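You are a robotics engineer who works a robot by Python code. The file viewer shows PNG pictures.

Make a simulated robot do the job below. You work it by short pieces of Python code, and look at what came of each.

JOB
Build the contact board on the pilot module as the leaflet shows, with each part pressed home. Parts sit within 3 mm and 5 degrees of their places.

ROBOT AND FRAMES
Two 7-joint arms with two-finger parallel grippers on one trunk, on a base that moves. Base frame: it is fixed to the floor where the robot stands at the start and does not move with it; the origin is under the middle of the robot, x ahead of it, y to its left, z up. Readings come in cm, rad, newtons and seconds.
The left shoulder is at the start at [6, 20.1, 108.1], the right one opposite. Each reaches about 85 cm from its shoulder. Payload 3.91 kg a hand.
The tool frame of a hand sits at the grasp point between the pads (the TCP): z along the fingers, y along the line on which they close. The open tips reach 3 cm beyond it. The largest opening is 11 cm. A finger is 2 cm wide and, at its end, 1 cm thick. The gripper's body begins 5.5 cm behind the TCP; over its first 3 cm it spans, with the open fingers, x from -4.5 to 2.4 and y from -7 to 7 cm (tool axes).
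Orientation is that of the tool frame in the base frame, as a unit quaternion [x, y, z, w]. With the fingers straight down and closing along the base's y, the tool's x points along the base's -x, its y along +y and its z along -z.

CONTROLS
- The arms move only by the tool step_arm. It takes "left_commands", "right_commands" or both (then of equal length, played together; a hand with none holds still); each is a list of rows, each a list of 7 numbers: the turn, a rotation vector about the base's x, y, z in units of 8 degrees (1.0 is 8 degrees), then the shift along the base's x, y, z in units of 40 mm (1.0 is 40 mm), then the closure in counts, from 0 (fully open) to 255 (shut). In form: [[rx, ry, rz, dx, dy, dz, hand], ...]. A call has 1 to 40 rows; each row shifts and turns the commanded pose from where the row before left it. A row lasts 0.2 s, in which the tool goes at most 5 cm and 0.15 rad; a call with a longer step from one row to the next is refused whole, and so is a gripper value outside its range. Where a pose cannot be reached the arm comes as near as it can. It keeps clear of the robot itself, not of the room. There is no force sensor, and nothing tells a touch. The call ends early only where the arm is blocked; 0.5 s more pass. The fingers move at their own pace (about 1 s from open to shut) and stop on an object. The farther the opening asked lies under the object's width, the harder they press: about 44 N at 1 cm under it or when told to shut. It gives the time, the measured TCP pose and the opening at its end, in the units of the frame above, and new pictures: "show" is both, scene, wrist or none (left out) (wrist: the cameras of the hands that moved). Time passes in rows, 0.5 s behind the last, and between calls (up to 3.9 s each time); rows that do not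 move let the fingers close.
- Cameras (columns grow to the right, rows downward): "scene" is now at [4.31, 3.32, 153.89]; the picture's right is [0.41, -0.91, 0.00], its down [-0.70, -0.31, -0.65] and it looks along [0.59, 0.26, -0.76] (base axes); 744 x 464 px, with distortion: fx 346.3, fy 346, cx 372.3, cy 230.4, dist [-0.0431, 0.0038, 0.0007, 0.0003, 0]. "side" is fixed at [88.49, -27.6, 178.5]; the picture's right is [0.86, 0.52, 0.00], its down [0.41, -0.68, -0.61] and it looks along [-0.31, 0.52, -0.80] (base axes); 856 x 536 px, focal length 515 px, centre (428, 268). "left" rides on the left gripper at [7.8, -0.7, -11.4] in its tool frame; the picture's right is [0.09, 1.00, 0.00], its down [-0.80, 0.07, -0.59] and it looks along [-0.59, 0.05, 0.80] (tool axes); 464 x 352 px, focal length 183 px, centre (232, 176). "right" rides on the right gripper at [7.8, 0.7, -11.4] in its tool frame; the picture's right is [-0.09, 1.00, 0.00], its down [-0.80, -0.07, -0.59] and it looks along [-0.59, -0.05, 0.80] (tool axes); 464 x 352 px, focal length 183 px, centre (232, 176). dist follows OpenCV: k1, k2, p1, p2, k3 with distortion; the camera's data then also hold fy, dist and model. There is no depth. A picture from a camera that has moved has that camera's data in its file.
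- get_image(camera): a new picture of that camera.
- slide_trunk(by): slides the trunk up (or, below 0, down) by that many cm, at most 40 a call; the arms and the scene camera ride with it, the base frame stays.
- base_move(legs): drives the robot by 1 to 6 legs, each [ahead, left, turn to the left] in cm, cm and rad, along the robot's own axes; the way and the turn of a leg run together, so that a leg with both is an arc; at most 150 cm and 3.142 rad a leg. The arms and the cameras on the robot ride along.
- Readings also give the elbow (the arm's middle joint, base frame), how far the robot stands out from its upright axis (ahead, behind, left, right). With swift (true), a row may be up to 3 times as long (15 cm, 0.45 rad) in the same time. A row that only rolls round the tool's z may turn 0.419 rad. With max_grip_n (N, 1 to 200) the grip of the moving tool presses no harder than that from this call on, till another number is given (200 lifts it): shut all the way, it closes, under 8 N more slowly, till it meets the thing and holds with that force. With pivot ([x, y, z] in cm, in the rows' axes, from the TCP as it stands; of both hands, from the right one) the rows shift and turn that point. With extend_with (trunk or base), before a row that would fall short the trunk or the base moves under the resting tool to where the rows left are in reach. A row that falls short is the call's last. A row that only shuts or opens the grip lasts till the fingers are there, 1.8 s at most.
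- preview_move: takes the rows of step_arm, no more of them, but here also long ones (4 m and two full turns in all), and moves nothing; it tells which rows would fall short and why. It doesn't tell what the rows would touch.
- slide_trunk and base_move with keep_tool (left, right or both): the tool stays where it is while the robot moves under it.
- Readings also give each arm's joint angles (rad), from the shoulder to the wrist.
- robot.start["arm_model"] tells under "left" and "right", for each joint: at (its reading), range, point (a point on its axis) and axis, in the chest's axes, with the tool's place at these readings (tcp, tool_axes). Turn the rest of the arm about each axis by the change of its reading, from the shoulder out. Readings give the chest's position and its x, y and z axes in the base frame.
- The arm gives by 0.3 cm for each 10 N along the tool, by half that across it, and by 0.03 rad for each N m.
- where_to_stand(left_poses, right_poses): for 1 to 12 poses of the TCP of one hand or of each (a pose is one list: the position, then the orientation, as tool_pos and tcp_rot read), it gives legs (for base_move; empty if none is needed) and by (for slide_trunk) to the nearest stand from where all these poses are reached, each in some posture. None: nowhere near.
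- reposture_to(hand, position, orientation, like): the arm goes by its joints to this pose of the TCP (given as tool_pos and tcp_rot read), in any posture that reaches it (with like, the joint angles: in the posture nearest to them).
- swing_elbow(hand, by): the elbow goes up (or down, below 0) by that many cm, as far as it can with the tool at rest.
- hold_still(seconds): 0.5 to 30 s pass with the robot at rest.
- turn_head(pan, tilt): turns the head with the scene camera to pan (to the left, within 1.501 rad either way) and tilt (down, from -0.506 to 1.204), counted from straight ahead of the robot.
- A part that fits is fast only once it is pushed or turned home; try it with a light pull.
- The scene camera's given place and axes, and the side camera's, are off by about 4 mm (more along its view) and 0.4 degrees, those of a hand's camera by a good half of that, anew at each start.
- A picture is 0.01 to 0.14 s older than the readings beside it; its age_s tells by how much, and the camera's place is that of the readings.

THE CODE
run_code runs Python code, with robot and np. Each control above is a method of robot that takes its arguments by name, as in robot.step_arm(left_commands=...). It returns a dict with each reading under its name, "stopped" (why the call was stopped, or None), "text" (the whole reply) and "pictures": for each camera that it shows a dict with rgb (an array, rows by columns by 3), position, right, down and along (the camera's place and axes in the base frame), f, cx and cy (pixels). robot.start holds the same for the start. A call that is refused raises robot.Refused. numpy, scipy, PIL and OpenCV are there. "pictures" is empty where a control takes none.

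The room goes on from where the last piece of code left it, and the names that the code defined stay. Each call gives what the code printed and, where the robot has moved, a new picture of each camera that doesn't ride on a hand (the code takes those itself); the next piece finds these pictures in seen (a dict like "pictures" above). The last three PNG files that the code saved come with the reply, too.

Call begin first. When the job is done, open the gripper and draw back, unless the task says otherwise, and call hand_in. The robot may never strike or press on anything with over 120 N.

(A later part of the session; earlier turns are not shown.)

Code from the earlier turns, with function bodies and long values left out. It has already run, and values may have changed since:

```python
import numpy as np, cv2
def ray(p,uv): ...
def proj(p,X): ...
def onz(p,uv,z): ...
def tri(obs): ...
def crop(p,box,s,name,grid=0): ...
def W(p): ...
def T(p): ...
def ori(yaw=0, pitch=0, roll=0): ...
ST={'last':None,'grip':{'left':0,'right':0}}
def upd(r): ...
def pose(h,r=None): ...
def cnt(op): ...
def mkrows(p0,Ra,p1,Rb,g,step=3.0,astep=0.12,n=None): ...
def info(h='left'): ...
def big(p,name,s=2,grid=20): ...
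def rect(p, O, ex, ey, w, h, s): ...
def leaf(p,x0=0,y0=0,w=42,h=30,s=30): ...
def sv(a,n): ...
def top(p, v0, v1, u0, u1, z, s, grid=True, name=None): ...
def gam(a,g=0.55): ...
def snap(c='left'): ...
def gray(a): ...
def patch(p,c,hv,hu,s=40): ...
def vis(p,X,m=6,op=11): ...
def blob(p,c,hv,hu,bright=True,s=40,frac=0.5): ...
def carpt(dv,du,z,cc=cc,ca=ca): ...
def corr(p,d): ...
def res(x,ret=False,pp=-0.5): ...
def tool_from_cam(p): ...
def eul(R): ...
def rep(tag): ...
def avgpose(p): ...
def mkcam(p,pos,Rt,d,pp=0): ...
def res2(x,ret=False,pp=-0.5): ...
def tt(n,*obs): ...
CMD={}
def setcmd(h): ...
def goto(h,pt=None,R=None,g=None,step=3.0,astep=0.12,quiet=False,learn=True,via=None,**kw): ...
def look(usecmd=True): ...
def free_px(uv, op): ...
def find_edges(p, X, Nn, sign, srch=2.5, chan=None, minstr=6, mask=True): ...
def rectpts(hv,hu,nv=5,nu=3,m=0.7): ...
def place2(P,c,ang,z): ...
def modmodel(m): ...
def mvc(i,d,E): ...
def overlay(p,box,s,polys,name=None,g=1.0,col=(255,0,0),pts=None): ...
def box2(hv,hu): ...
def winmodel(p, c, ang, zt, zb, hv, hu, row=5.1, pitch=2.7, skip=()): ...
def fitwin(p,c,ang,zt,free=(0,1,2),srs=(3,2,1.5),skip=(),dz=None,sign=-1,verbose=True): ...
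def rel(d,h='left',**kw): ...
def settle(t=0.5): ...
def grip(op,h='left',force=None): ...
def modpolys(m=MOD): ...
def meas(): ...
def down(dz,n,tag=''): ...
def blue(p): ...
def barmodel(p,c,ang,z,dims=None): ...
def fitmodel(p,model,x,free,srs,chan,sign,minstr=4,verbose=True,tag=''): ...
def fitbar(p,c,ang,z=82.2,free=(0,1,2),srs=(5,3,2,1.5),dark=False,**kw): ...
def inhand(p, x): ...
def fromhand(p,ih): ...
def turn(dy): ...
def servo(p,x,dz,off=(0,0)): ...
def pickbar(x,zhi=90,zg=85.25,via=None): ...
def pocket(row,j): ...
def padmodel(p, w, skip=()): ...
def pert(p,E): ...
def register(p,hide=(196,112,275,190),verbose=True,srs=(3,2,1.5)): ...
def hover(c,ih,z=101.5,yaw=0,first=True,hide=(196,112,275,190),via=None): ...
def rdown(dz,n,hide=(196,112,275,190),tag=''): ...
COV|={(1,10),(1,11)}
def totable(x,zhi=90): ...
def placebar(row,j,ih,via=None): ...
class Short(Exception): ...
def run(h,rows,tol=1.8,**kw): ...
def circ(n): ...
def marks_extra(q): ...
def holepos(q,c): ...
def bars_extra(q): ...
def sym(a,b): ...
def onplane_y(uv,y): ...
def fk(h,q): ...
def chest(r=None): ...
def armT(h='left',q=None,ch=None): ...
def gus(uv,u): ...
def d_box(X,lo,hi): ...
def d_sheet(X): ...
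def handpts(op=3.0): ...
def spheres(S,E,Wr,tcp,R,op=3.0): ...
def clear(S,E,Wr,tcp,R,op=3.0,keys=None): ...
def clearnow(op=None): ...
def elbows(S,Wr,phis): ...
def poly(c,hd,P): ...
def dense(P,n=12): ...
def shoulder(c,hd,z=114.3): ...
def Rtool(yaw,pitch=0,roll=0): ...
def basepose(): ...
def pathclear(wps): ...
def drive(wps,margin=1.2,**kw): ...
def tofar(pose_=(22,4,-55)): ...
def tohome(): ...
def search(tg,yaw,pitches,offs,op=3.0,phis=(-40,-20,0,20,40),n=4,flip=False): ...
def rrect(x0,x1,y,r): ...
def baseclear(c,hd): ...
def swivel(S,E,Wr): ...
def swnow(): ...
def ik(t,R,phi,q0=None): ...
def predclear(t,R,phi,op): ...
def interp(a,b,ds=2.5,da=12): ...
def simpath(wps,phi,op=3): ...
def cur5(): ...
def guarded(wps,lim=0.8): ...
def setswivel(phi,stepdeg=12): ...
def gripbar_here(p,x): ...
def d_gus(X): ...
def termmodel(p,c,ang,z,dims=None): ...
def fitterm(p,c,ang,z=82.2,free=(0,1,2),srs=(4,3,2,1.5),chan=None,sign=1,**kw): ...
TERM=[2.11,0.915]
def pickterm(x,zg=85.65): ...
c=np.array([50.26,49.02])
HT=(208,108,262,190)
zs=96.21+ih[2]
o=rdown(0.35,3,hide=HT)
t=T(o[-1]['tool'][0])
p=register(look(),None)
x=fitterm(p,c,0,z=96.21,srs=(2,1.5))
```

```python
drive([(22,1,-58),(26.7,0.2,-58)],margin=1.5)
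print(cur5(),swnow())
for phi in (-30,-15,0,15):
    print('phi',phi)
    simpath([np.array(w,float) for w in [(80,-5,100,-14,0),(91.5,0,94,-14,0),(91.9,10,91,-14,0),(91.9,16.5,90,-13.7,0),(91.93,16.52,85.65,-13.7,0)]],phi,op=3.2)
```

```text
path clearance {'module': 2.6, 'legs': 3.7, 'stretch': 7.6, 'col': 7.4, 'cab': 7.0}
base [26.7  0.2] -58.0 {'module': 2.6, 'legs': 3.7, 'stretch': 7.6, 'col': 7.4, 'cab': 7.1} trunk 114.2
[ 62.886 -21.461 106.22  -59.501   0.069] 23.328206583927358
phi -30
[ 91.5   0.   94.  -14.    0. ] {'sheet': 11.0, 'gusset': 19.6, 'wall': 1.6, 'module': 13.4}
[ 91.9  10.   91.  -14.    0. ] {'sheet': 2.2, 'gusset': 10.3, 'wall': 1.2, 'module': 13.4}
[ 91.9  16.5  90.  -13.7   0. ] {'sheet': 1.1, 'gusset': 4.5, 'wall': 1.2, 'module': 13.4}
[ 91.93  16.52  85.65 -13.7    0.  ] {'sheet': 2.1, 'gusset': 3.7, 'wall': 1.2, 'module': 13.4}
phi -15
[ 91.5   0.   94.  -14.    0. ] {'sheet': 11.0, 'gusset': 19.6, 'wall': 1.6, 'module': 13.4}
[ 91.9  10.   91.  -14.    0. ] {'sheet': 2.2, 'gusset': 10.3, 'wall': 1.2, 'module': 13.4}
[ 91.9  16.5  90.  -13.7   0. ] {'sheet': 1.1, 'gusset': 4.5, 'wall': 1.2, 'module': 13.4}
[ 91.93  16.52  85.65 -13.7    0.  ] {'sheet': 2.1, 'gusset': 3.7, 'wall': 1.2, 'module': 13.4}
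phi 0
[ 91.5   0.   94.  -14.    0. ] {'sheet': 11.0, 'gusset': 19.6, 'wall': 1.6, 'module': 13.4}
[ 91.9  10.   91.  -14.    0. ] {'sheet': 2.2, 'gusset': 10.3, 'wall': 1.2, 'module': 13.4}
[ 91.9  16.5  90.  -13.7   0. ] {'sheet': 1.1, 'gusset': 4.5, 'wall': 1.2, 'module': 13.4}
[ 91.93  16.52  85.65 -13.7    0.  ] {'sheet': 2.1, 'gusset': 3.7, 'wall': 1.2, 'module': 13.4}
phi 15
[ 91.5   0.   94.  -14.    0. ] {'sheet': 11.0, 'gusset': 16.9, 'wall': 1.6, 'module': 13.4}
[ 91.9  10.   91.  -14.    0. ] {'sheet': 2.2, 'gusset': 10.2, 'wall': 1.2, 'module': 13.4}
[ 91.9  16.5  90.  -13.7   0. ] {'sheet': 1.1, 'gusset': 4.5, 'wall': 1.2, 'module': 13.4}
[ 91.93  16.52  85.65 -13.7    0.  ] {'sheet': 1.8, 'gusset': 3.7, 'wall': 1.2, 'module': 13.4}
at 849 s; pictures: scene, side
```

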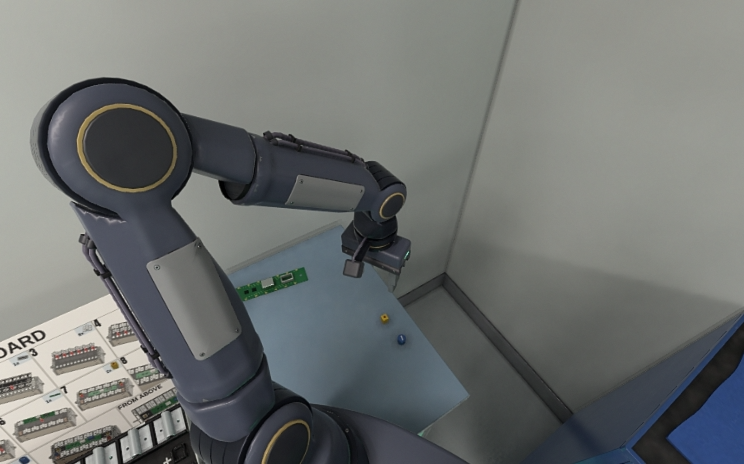

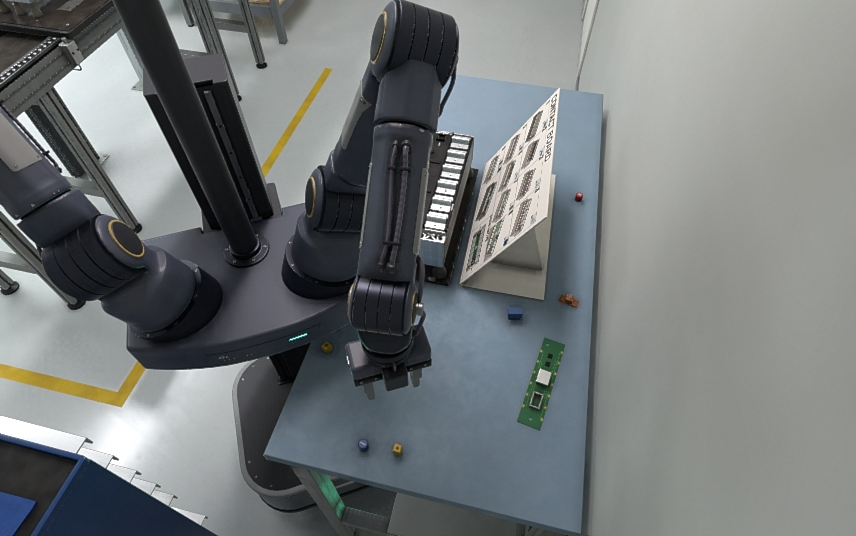

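```python
goto('left',[82,-6,100],ori(-14,0),g=cnt(3.2)); settle()
print(swnow(),clearnow())
setswivel(-5)
simpath([np.array(w,float) for w in [(82,-6,100,-14,0),(90.5,3,90,-14,0),(91.5,9,88.5,-14,0),(91.9,16.3,88.3,-13.7,0),(91.93,16.52,85.65,-13.7,0)]],swnow(),op=3.2)
guarded([(90.5,3,90,-14,0),(91.5,9,88.5,-14,0)]); settle()
p=look(); x=fitterm(p,[91.93,16.52],np.radians(-13.7),tag='side')
overlay(p,(150,40,420,240),3,[place2(box2(*TERM),x[:2],x[2],82.2)],'a.png',pts=p['lastpts'])
```

```text
left at [82.11 -5.76 99.76] err [ 0.11  0.24 -0.24] ypr [-14.   -0.1  -0.2] op 3.22 q [ 0.44  0.3  -0.22  1.91 -0.31  0.75  0.34] elb [ 64.   6. 143.]
12.510249603476376 {'sheet': 14.0, 'gusset': 22.7, 'wall': 11.0, 'module': 13.4}
dev 0.4 swivel 5 [ 0.12  0.34 -0.6   1.91 -0.11  0.73  0.17] None
dev 0.3 swivel -4 [-0.11  0.42 -0.9   1.91  0.1   0.74 -0.01] None
[ 90.5   3.   90.  -14.    0. ] {'sheet': 8.2, 'gusset': 16.0, 'wall': 2.6, 'module': 13.3}
[ 91.5   9.   88.5 -14.    0. ] {'sheet': 3.5, 'gusset': 10.8, 'wall': 1.6, 'module': 13.3}
[ 91.9  16.3  88.3 -13.7   0. ] {'sheet': 2.0, 'gusset': 4.3, 'wall': 1.2, 'module': 13.3}
[ 91.93  16.52  85.65 -13.7    0.  ] {'sheet': 2.2, 'gusset': 3.7, 'wall': 1.2, 'module': 13.3}
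at [ 90.5   3.   90.  -14.    0. ] {'sheet': 8.1, 'gusset': 15.9, 'wall': 2.7, 'module': 13.3} swivel -10 q [ 0.49  0.67 -0.64  1.67  0.31  0.63 -0.42]
at [ 91.5   9.   88.5 -14.    0. ] {'sheet': 3.4, 'gusset': 10.8, 'wall': 1.7, 'module': 13.3} swivel -11 q [ 0.68  0.68 -0.58  1.62  0.34  0.63 -0.57]
side fit [91.99 16.53] ang -13.58 z 82.20 [] n 28 rms 0.17
at 864 s; pictures: scene, side, a.png
```

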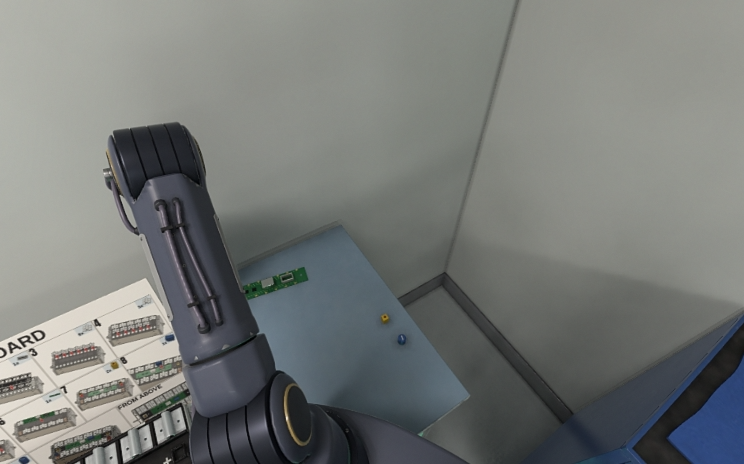

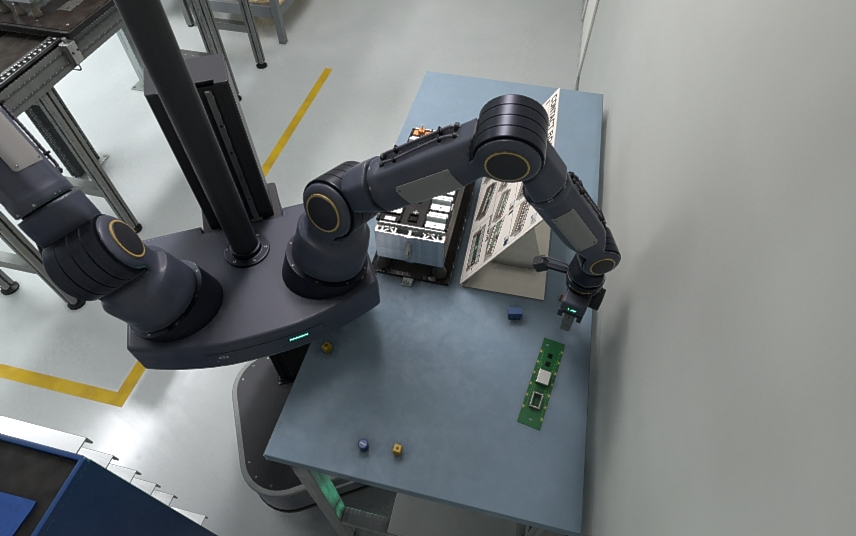

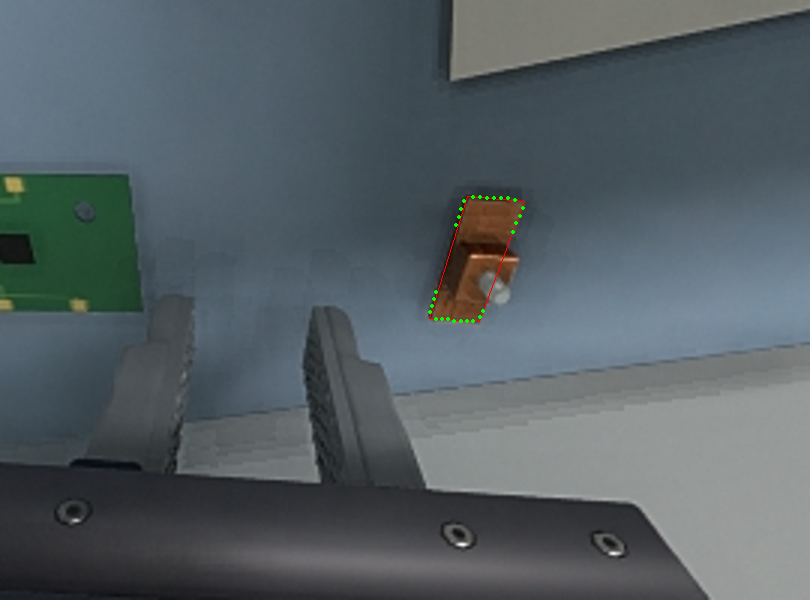

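```python
pP0=p
guarded([(91.9,16.4,88.3,-13.6,0)])
ih=pickterm(x); print(ih)
```

```text
at [ 91.9  16.4  88.3 -13.6   0. ] {'sheet': 2.0, 'gusset': 4.4, 'wall': 1.1, 'module': 13.5} swivel -13 q [ 0.87  0.69 -0.55  1.54  0.38  0.68 -0.74]
hi fit [92.01 16.48] ang -13.30 z 82.20 [] n 24 rms 0.29
at [ 91.9  16.5  86.9 -13.3   0. ] {'sheet': 2.8, 'gusset': 4.0, 'wall': 1.1, 'module': 13.5} swivel -14 q [ 0.89  0.72 -0.53  1.53  0.4   0.65 -0.76]
lo fit [92.02 16.51] ang -13.56 z 82.20 [] n 24 rms 0.33
[0.039 0.04 ]
at [ 92.   16.5  85.6 -13.6   0. ] {'sheet': 2.5, 'gusset': 3.8, 'wall': 1.0, 'module': 13.5} swivel -14 q [ 0.91  0.75 -0.52  1.52  0.41  0.64 -0.76]
pre fit [92.06 16.46] ang -13.59 z 82.20 [] n 22 rms 0.26
[ 0.071  0.007  3.406 -0.1  ]
opening 1.49
held fit [92.12 16.51] ang -13.44 z 82.20 [] n 15 rms 0.31
in hand [ 0.072 -0.004  3.411  0.   ]
at [ 92.   16.5  87.8 -13.6  -0. ] {'sheet': 2.5, 'gusset': 4.1, 'wall': 1.2, 'module': 13.5} swivel -13 q [ 0.88  0.7  -0.55  1.54  0.38  0.66 -0.74]
lifted fit [92.13 16.46] ang -13.50 z 84.41 [] n 13 rms 0.55
in hand [ 0.164 -0.013  3.411  0.   ]
[ 0.164 -0.013  3.411  0.   ]
at 873 s; pictures: scene, side, a.png
```

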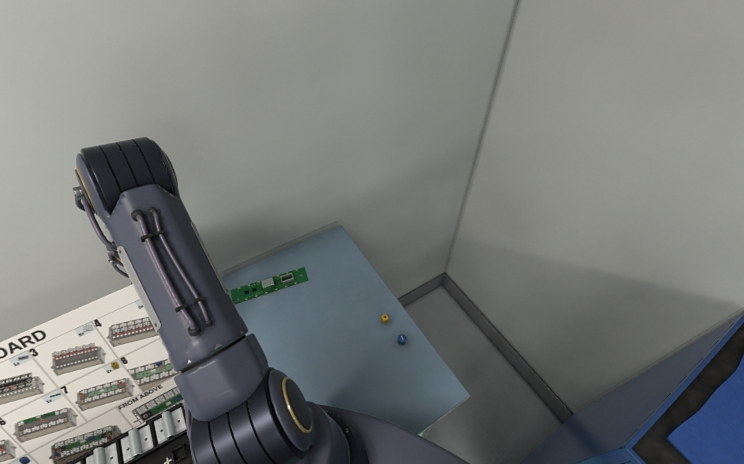

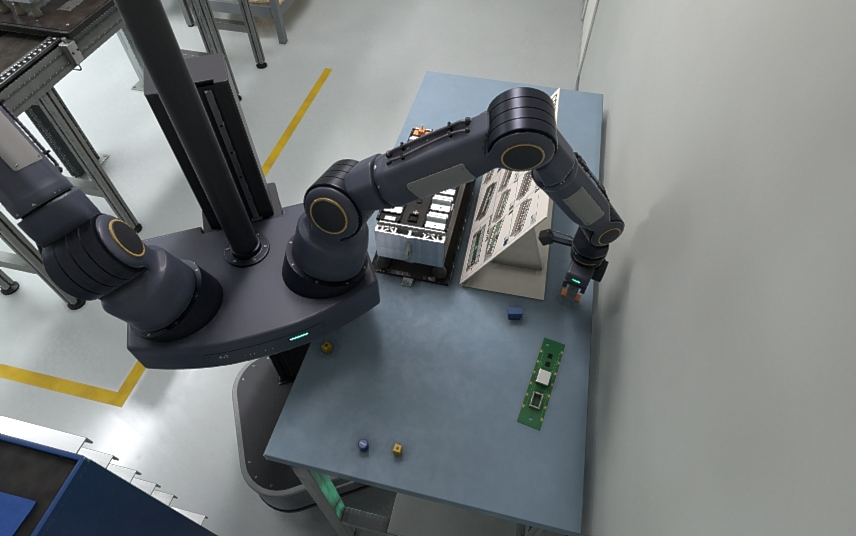

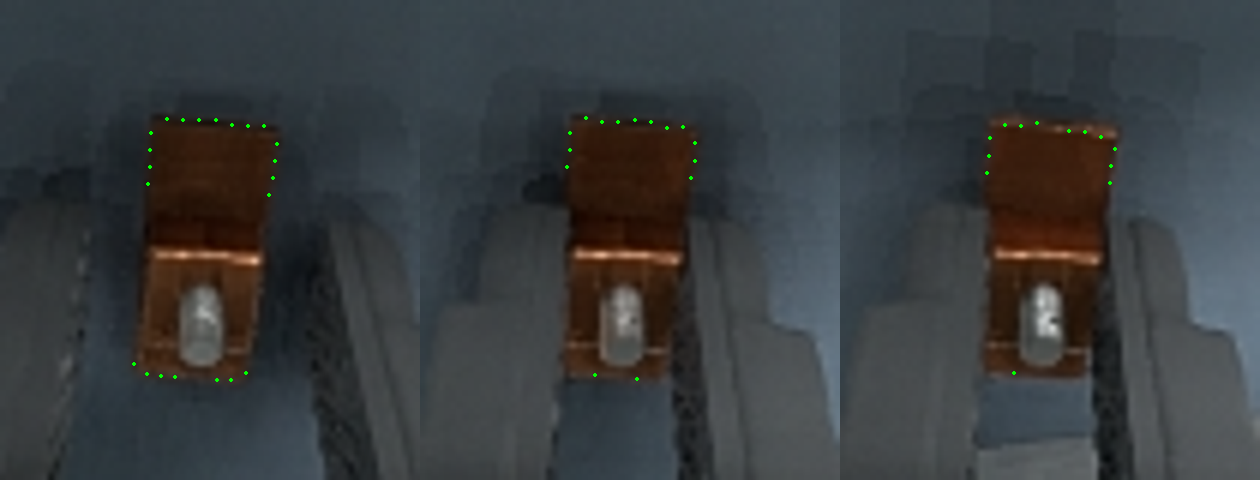

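```python
ih=np.array([0.07,0,3.41,0])
guarded([(91.6,9,88.5,-14,0),(90.5,3,91,-14,0)]); settle(); PV=[look()]
guarded([(88,-4.4,93,-9.5,0)]); settle(); PV.append(look())
guarded([(86.5,-12,93,-9.5,0)]); settle(); PV.append(look())
guarded([(84,-4,97,-9.5,0)]); settle(); PV.append(look())
sv(np.vstack([np.hstack([PV[0]['rgb'],PV[1]['rgb']]),np.hstack([PV[2]['rgb'],PV[3]['rgb']])]),'a.png')
top(PV[3],82,94,-17,9,82.15,45,name='b.png')
```

```text
at [ 91.6   9.   88.5 -14.    0. ] {'sheet': 2.2, 'gusset': 5.8, 'wall': 1.3, 'module': 13.5} swivel -12 q [ 0.67  0.69 -0.59  1.61  0.34  0.63 -0.57]
at [ 90.5   3.   91.  -14.    0. ] {'sheet': 4.8, 'gusset': 12.8, 'wall': 2.0, 'module': 13.5} swivel -11 q [ 0.46  0.65 -0.67  1.67  0.31  0.65 -0.42]
at [88.  -4.4 93.  -9.5  0. ] {'sheet': 10.0, 'gusset': 17.5, 'wall': 3.5, 'module': 13.4} swivel -10 q [ 0.21  0.65 -0.74  1.73  0.29  0.66 -0.14]
at [ 86.5 -12.   93.   -9.5   0. ] {'sheet': 15.8, 'gusset': 23.9, 'wall': 5.9, 'module': 13.4} swivel -11 q [ 0.05  0.73 -0.75  1.68  0.29  0.69  0.04]
at [84.  -4.  97.  -9.5  0. ] {'sheet': 12.5, 'gusset': 21.2, 'wall': 7.7, 'module': 13.4} swivel -7 q [ 0.03  0.5  -0.86  1.88  0.21  0.67 -0.08]
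at 891 s; pictures: scene, side, a.png, b.png
```

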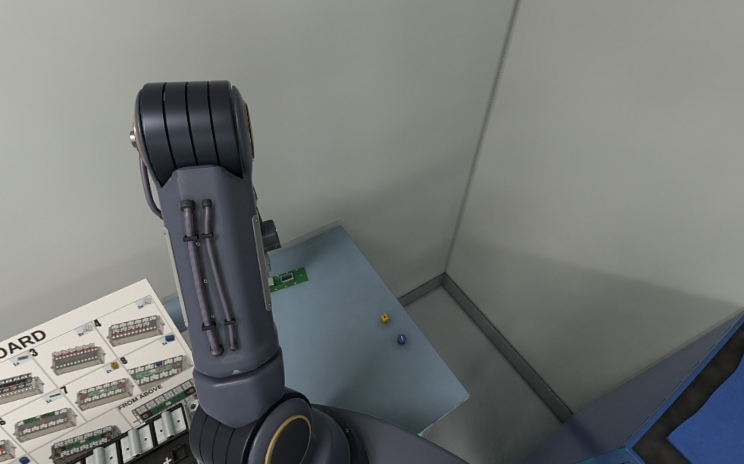

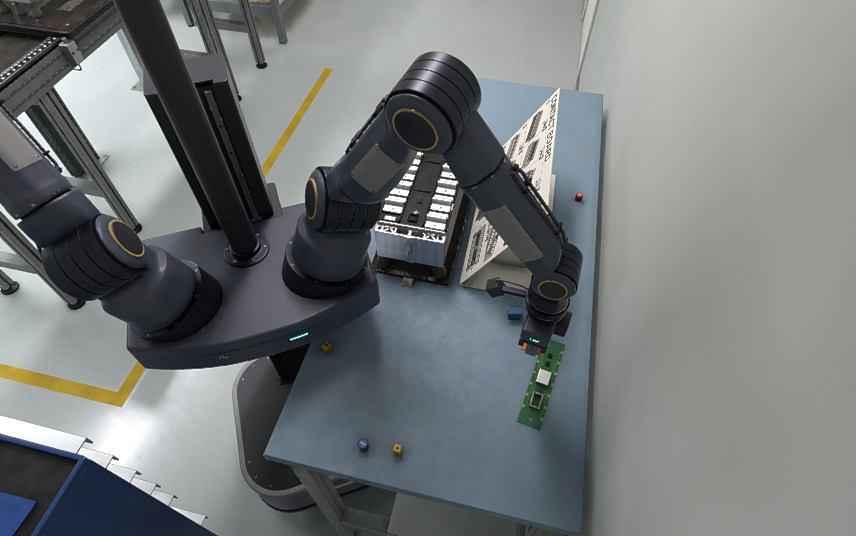

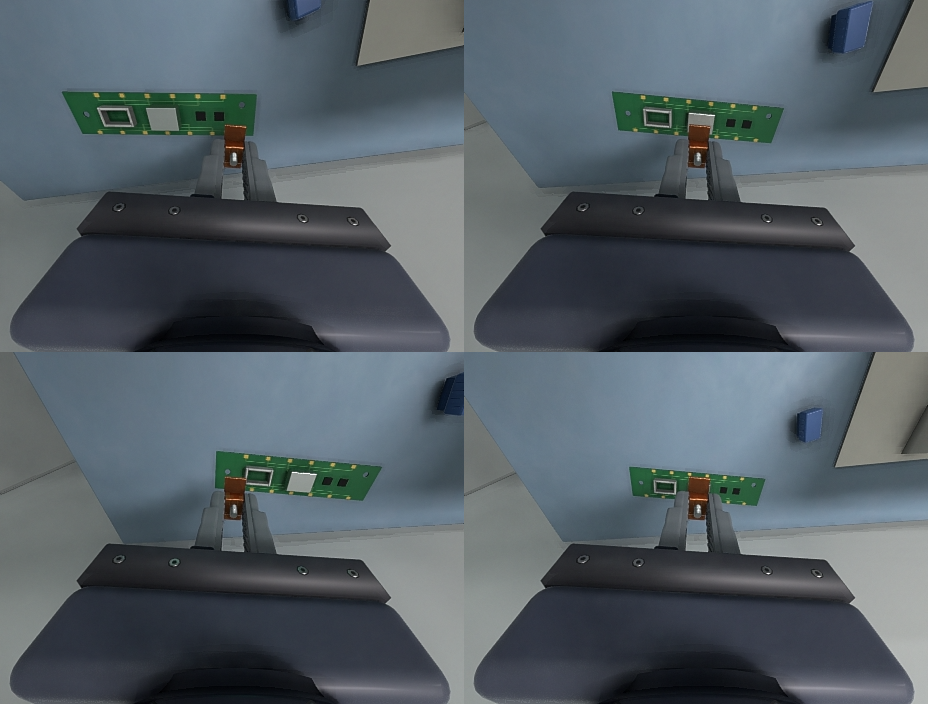

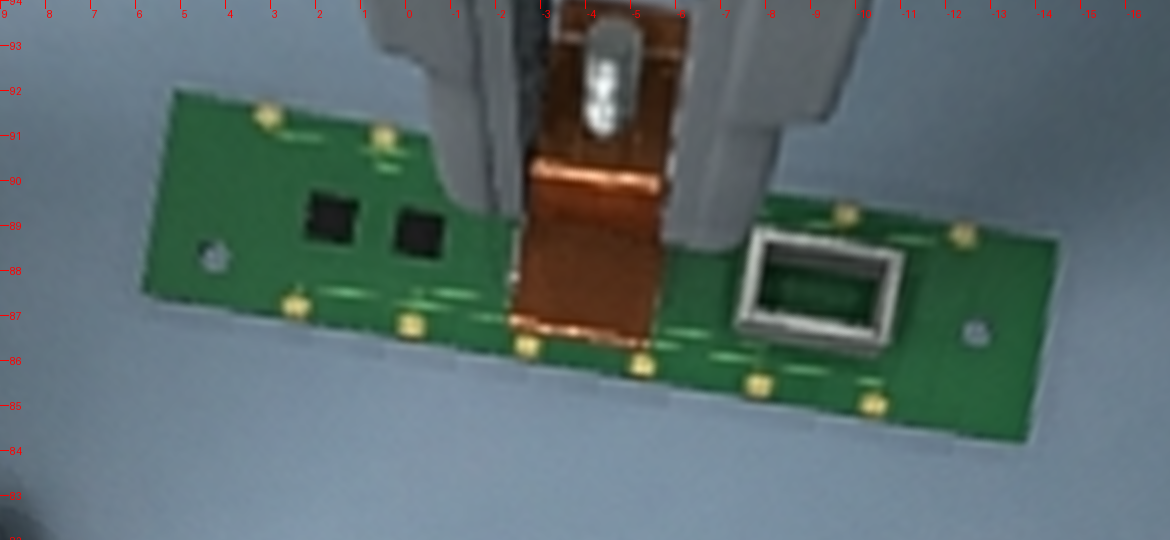

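```python
goto('left',[80,-6,103],ori(-14,0)); settle()
setswivel(15)
cb,hd=basepose(); q=poly(cb,hd,[(39,20)])[0]
goto('left',[q[0],q[1],106],ori(hd,0)); print(swnow())
drive([(22,1,-58)],margin=1.5)
tohome(); print(cur5(),swnow(),np.round(ST['last']['left_joint angles'],2))
```

```text
left at [ 79.98  -5.95 103.08] err [-0.02  0.05  0.08] ypr [-13.9  -0.   -0.2] op 1.49 q [-0.3   0.31 -1.01  1.96 -0.01  0.79  0.11] elb [ 59.   2. 146.]
dev 0.3 swivel 8 [-0.05  0.24 -0.71  1.96 -0.17  0.8   0.25] None
dev 0.3 swivel 15 [ 0.38  0.19 -0.21  1.96 -0.34  0.83  0.4 ] None
left at [ 64.28 -22.51 106.1 ] err [-0.03 -0.25  0.1 ] ypr [-57.8   0.4   0. ] op 1.49 q [-0.05  0.3   0.1   2.   -0.47  0.95  0.45] elb [ 61.   3. 145.]
22.953935143892732
path clearance {'module': 2.6, 'legs': 3.7, 'stretch': 7.6, 'col': 7.4, 'cab': 7.0}
base [22.4  1. ] -58.0 {'module': 5.8, 'legs': 6.7, 'stretch': 11.9, 'col': 11.8, 'cab': 7.4} trunk 114.14
path clearance {'module': 5.8, 'legs': 6.7, 'stretch': 11.9, 'col': 11.7, 'cab': 7.4}
base [15.1  7.9] -1.1 {'module': 14.9, 'legs': 10.8, 'stretch': 24.3, 'col': 31.9, 'cab': 21.3} trunk 114.16
[ 52.755  27.377 106.066  -1.259  -0.093] 22.834174910786153 [-0.04  0.25  0.1   2.06 -0.46  0.94  0.43]
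at 906 s; pictures: scene, side
```

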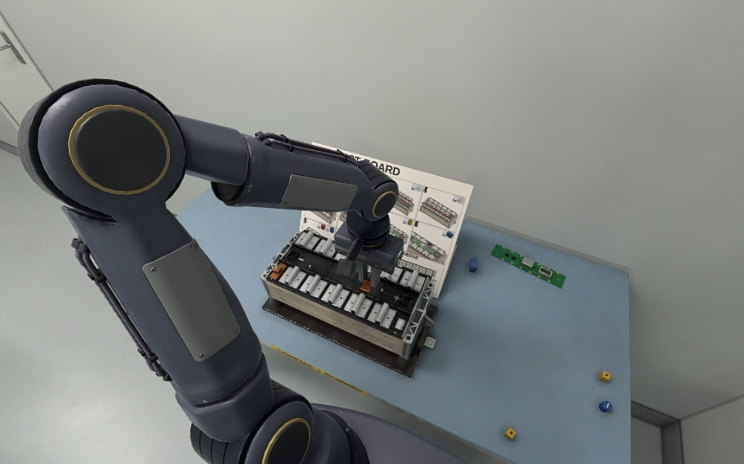

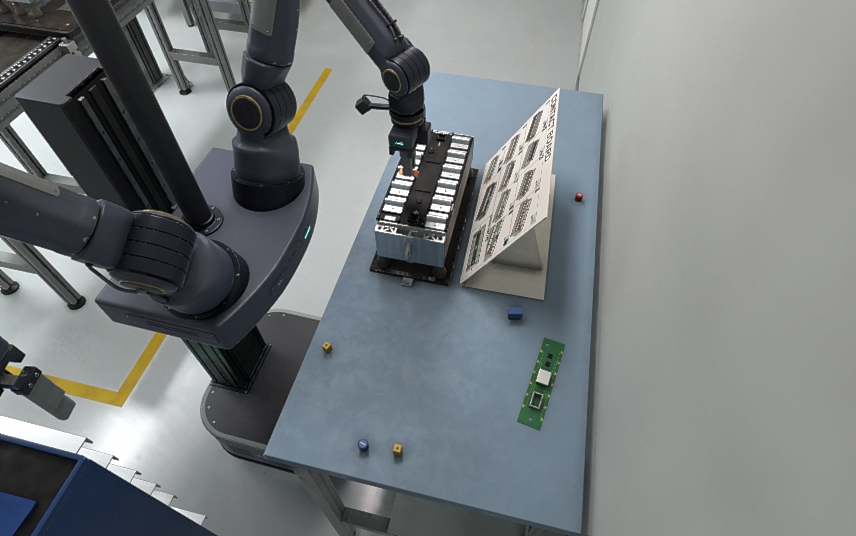

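```python
c=np.array([50.25,19.40])
p,d,e=hover(c,ih,z=102,hide=HT)
goto('left',T(CMD['left'][0])+[d[0],d[1],100.95-T(p['tool'][0])[2]],turn(-e[0]),step=0.6,quiet=True); settle()
p,d,e=hover(c,ih,first=False,hide=HT)
xh=fromhand(p,ih)
a=overlay(p,(170,80,300,200),5,[place2(box2(*TERM),c,0,96.21),place2(box2(*TERM),xh[:2],xh[2],xh[3])],None,g=0.8,pts=p['lastpts'])
b=overlay(o[0],(170,80,300,200),5,[place2(box2(*TERM),fromhand(o[0],ih)[:2],fromhand(o[0],ih)[2],fromhand(o[0],ih)[3])],None,g=0.8)
sv(np.hstack([a,b]),'a.png')
```

```text
left at [ 50.24  19.37 102.26] err [ 0.06 -0.03  0.26] ypr [-0.2 -0.  -0.1] op 1.49 q [-0.23  0.4   0.12  2.15 -0.54  0.79  0.79] elb [ 35.  36. 145.]
register [-0.05 -0.06 -0.08] [ 0.   -0.   -0.02] n 46 rms 0.25 sd [0.03 0.04 0.06] tool [ 50.18  19.36 102.  ]
hover corr [0.01 0.05] [-0.12 -0.01 -0.17]
register [-0.07 -0.01 -0.08] [ 0.   -0.   -0.01] n 41 rms 0.26 sd [0.03 0.04 0.06] tool [ 50.2   19.49 100.87]
hover corr [-0.02 -0.09] [-0.11 -0.04 -0.11]
at 910 s; pictures: scene, side, a.png
```

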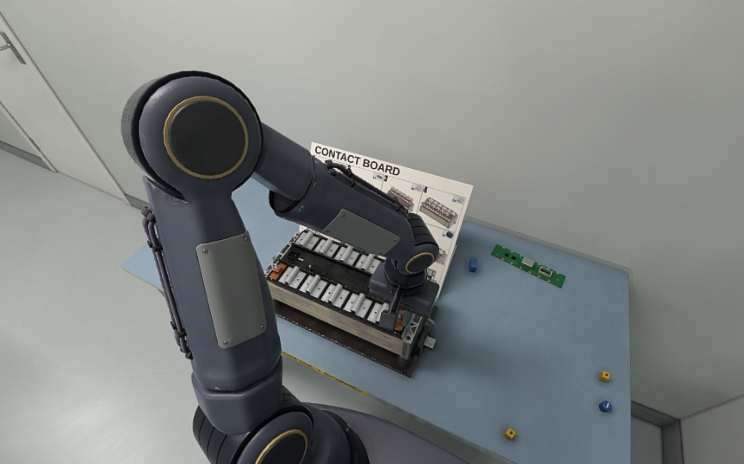

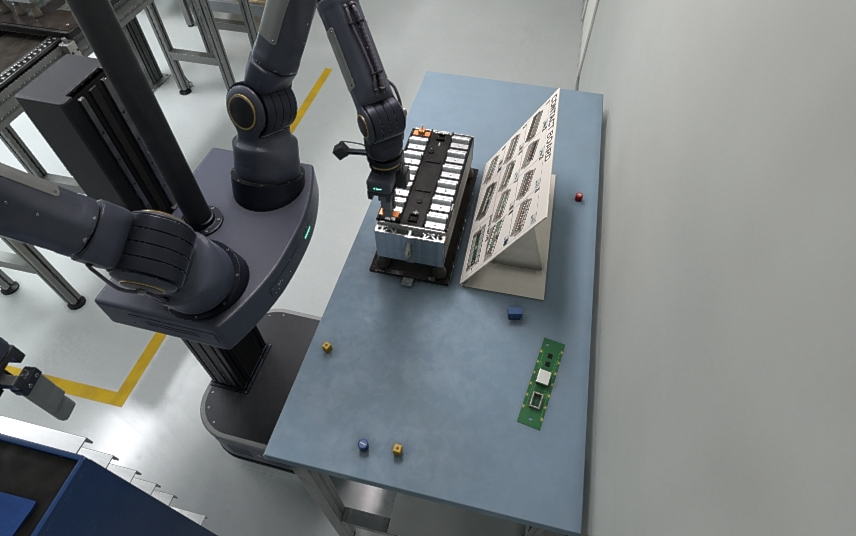

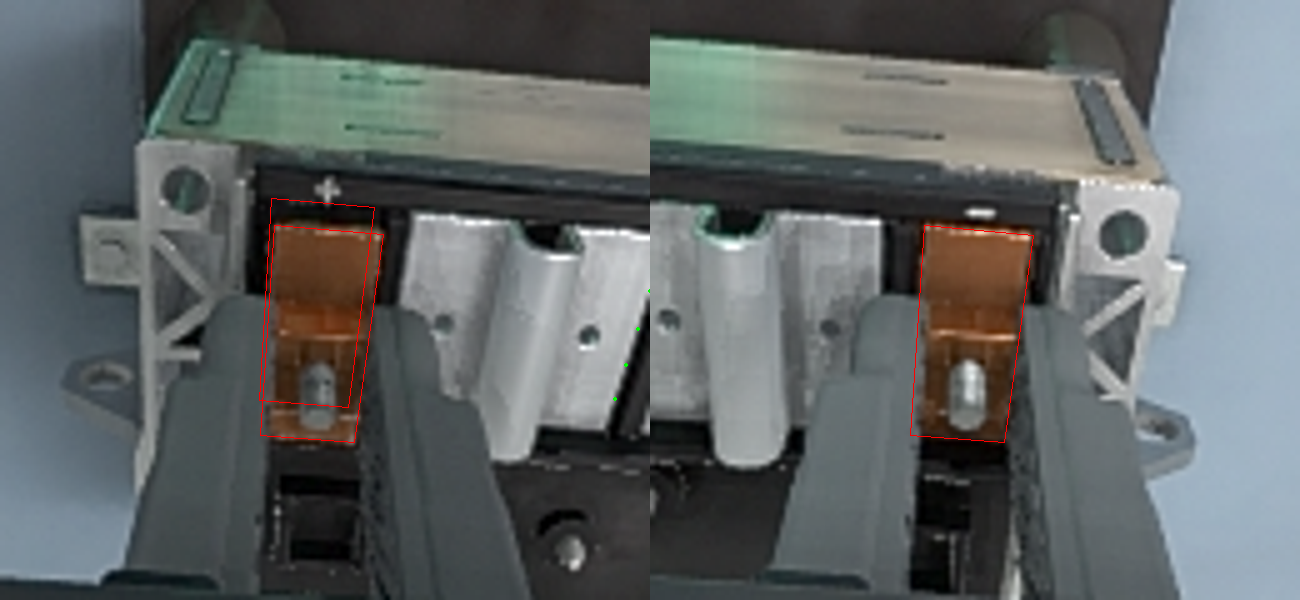

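```python
goto('left',T(CMD['left'][0])+[d[0]+0.02,d[1],0],turn(-e[0]*0.5),step=0.6,quiet=True,learn=False); settle()
p,d,e=hover(c,ih,first=False,hide=HT)
zs=96.21+ih[2]; z0=T(p['tool'][0])[2]; print(z0,zs)
o=rdown(z0-zs-0.55,1,hide=HT)+rdown(0.3,2,hide=HT)
t=T(o[-1]['tool'][0])
if t[2]<zs+0.15:
    o+=rdown(0.33,3,hide=HT); t=T(o[-1]['tool'][0]); print('seat err %.2f'%(t[2]-zs))
sv(np.hstack([overlay(q,(180,85,290,195),4,[place2(box2(*TERM),c,0,96.21)],None,g=0.8) for q in (o[0],o[2],o[-1])]),'a.png')
```

```text
register [-0.06 -0.07 -0.14] [-0.01 -0.   -0.  ] n 41 rms 0.24 sd [0.03 0.04 0.06] tool [ 50.24  19.34 100.84]
hover corr [-0.06  0.06] [-0.13  0.03 -0.09]
100.8405191743414 99.61999999999999
 cmd z 100.33 tool [ 50.26  19.37 100.23] dz -0.10 ypr [-0.05 -0.04 -0.08] op 1.49 n 26 rms 0.20
 cmd z 100.03 tool [ 50.21  19.36 100.05] dz 0.02 ypr [-0.03 -0.05 -0.02] op 1.49 n 24 rms 0.20
 cmd z 99.73 tool [50.21 19.39 99.64] dz -0.09 ypr [-0.03  0.02 -0.1 ] op 1.49 n 21 rms 0.29
 cmd z 99.40 tool [50.26 19.46 99.59] dz 0.19 ypr [-0.02  0.08  0.11] op 1.49 n 21 rms 0.20
 cmd z 99.07 tool [50.26 19.46 99.6 ] dz 0.53 ypr [-0.03  0.1   0.12] op 1.49 n 21 rms 0.21
 cmd z 98.74 tool [50.24 19.46 99.59] dz 0.85 ypr [-0.08  0.23  0.06] op 1.49 n 21 rms 0.19
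seat err -0.03
at 915 s; pictures: scene, side, a.png
```

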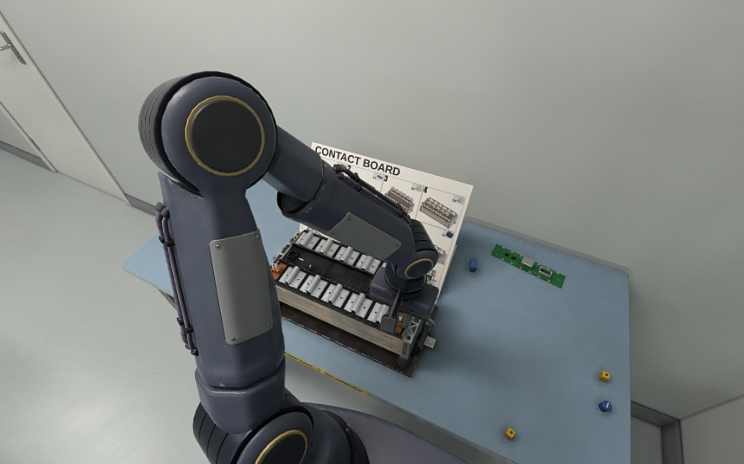

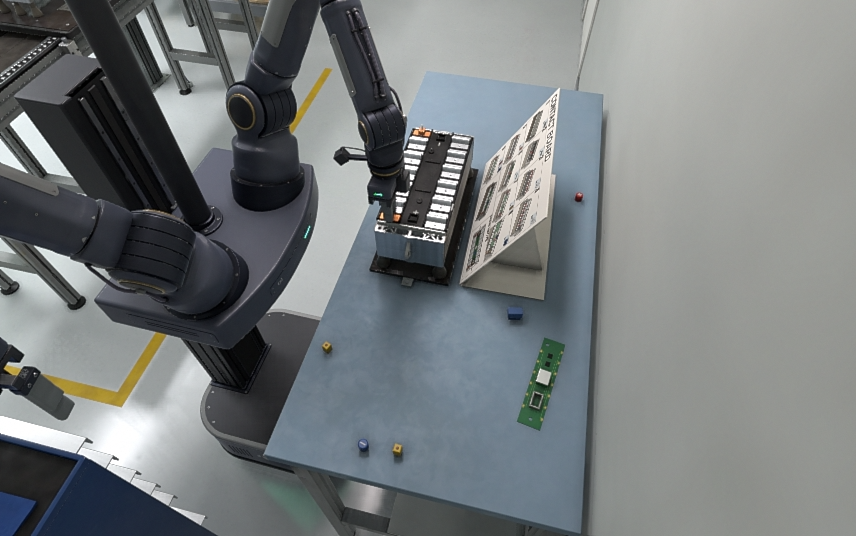

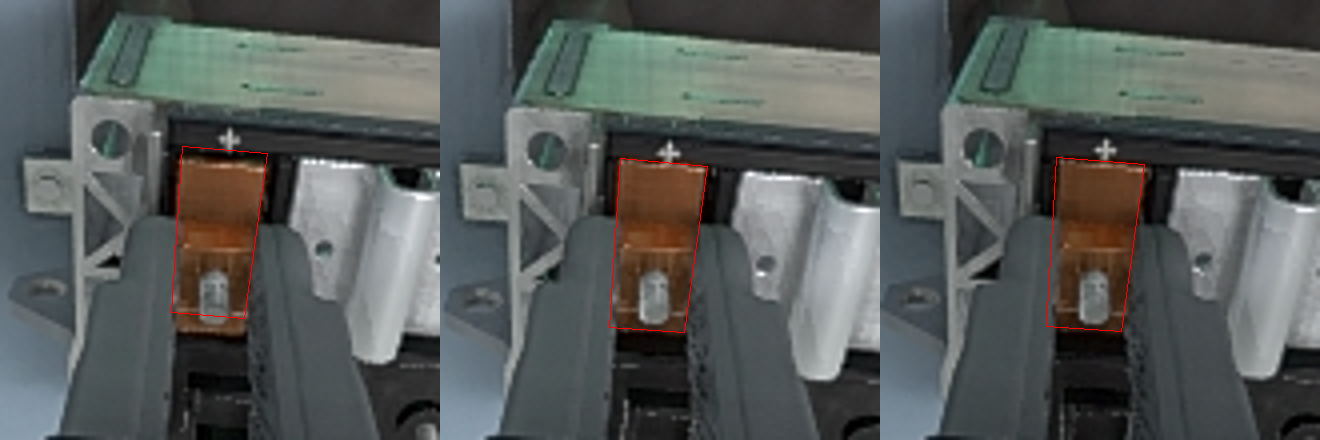

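```python
rel([0,0,0.88],learn=False,quiet=True,step=0.4)
grip(2.4)
rel([0,0,3.0],step=0.8,learn=False,quiet=True); grip(8)
COV.add((-1,0))
p=register(look(),None)
x=fitterm(p,c,0,z=96.21,srs=(2,1.5)); print('offset',x[:2]-c); T2=x.copy()
CV=[p]
for (v,u) in [(55.4,20.1),(58.5,23),(55.4,26),(58.5,30),(55.4,34.2),(58.5,38.5),(54.5,42.6),(58.5,45.5),(55.4,48.3)]:
    goto('left',[v,u,102.5],ori(0,0),quiet=True); settle(); CV.append(register(look(),None))
sv(np.vstack([gam(top(CV[k],51,60,16,36,96.3,60),0.6) for k in (1,3)]),'a.png')
sv(np.vstack([gam(top(CV[k],51,60,32,52,96.3,60),0.6) for k in (7,9)]),'b.png')
```

```text
opening 2.42
opening 7.95
Traceback (most recent call last):
  File "code97", line 5, in <module>
    p=register(look(),None)
  File "code40", line 28, in register
    q=pert(p,E); X,Nw,ok=padmodel(q,PAD,COV); sg=-np.ones(len(X))
                         ~~~~~~~~^^^^^^^^^^^
  File "code40", line 4, in padmodel
    Xa,Nw,ok=winmodel(p,MOD[:2],MOD[2],w[0],w[0],w[2],w[3],skip=skip)
             ~~~~~~~~^^^^^^^^^^^^^^^^^^^^^^^^^^^^^^^^^^^^^^^^^^^^^^^^
  File "code26", line 16, in winmodel
    X=place2(np.vstack(Ps),c,ang,zt); Nw=place2(np.vstack(Ns),[0,0],ang,0); div=np.concatenate(div)
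             ~~~~~~~~~^^^^
ValueError: need at least one array to concatenate
at 920 s; pictures: scene, side
```

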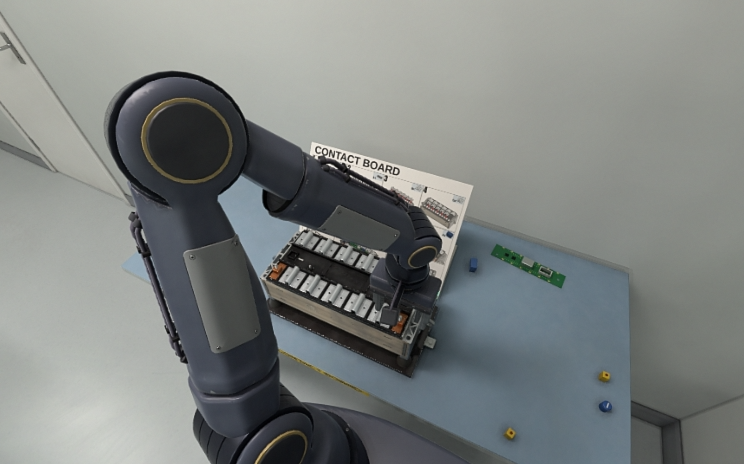

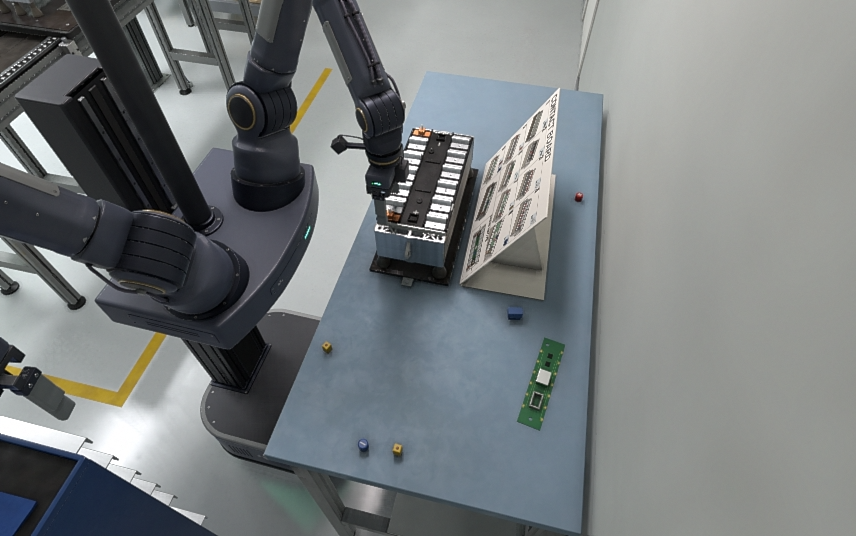

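```python
padmodel0=padmodel
def padmodel(q,PAD_,COV_): return np.zeros((0,3)),np.zeros((0,3)),np.zeros(0,bool)
p=register(look(),None)
x=fitterm(p,c,0,z=96.21,srs=(2,1.5)); print('offset',x[:2]-c); T2=x.copy()
CV=[p]
for (v,u) in [(55.4,20.1),(58.5,23),(55.4,26),(58.5,30),(55.4,34.2),(58.5,38.5),(54.5,42.6),(58.5,45.5),(55.4,48.3)]:
    goto('left',[v,u,102.5],ori(0,0),quiet=True); settle(); CV.append(register(look(),None))
sv(np.vstack([gam(top(CV[k],51,60,16,36,96.3,60),0.6) for k in (2,3)]),'a.png')
sv(np.vstack([gam(top(CV[k],51,60,32,52,96.3,60),0.6) for k in (7,8)]),'b.png')
```

```text
register [-0.07 -0.02 -0.14] [-0.   -0.02 -0.02] n 67 rms 0.27 sd [0.02 0.03 0.05] tool [ 50.17  19.4  102.42]
 fit [50.23 19.36] ang 0.27 z 96.21 [] n 22 rms 0.40
offset [-0.023 -0.04 ]
register [ 0.01  0.02 -0.1 ] [-0.02 -0.05  0.03] n 121 rms 0.23 sd [0.02 0.01 0.03] tool [ 55.49  20.14 102.32]
register [ 0.03  0.02 -0.14] [-0.04 -0.13  0.03] n 152 rms 0.39 sd [0.02 0.01 0.02] tool [ 58.61  23.04 102.39]
register [-0.03 -0.07 -0.08] [-0.02 -0.18 -0.02] n 189 rms 0.27 sd [0.02 0.01 0.02] tool [ 55.4   25.88 102.42]
register [-0.09  0.06 -0.15] [ 0.02 -0.06  0.03] n 188 rms 0.35 sd [0.01 0.01 0.02] tool [ 58.33  30.02 102.33]
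register [-0.09  0.08 -0.06] [ 0.03 -0.16 -0.02] n 208 rms 0.28 sd [0.02 0.01 0.01] tool [ 55.27  34.33 102.44]
register [-0.08  0.06 -0.09] [ 0.03 -0.09 -0.02] n 198 rms 0.39 sd [0.01 0.01 0.02] tool [ 58.43  38.55 102.36]
register [-0.11  0.11 -0.1 ] [ 0.03 -0.16  0.01] n 189 rms 0.33 sd [0.02 0.01 0.02] tool [ 54.36  42.74 102.34]
register [-0.05  0.13 -0.09] [ 0.07 -0.01 -0.09] n 148 rms 0.37 sd [0.01 0.01 0.02] tool [ 58.42  45.66 102.36]
register [-0.15  0.13 -0.08] [ 0.06 -0.04 -0.04] n 130 rms 0.31 sd [0.02 0.01 0.03] tool [ 55.22  48.4  102.4 ]
at 933 s; pictures: scene, side, a.png, b.png
```

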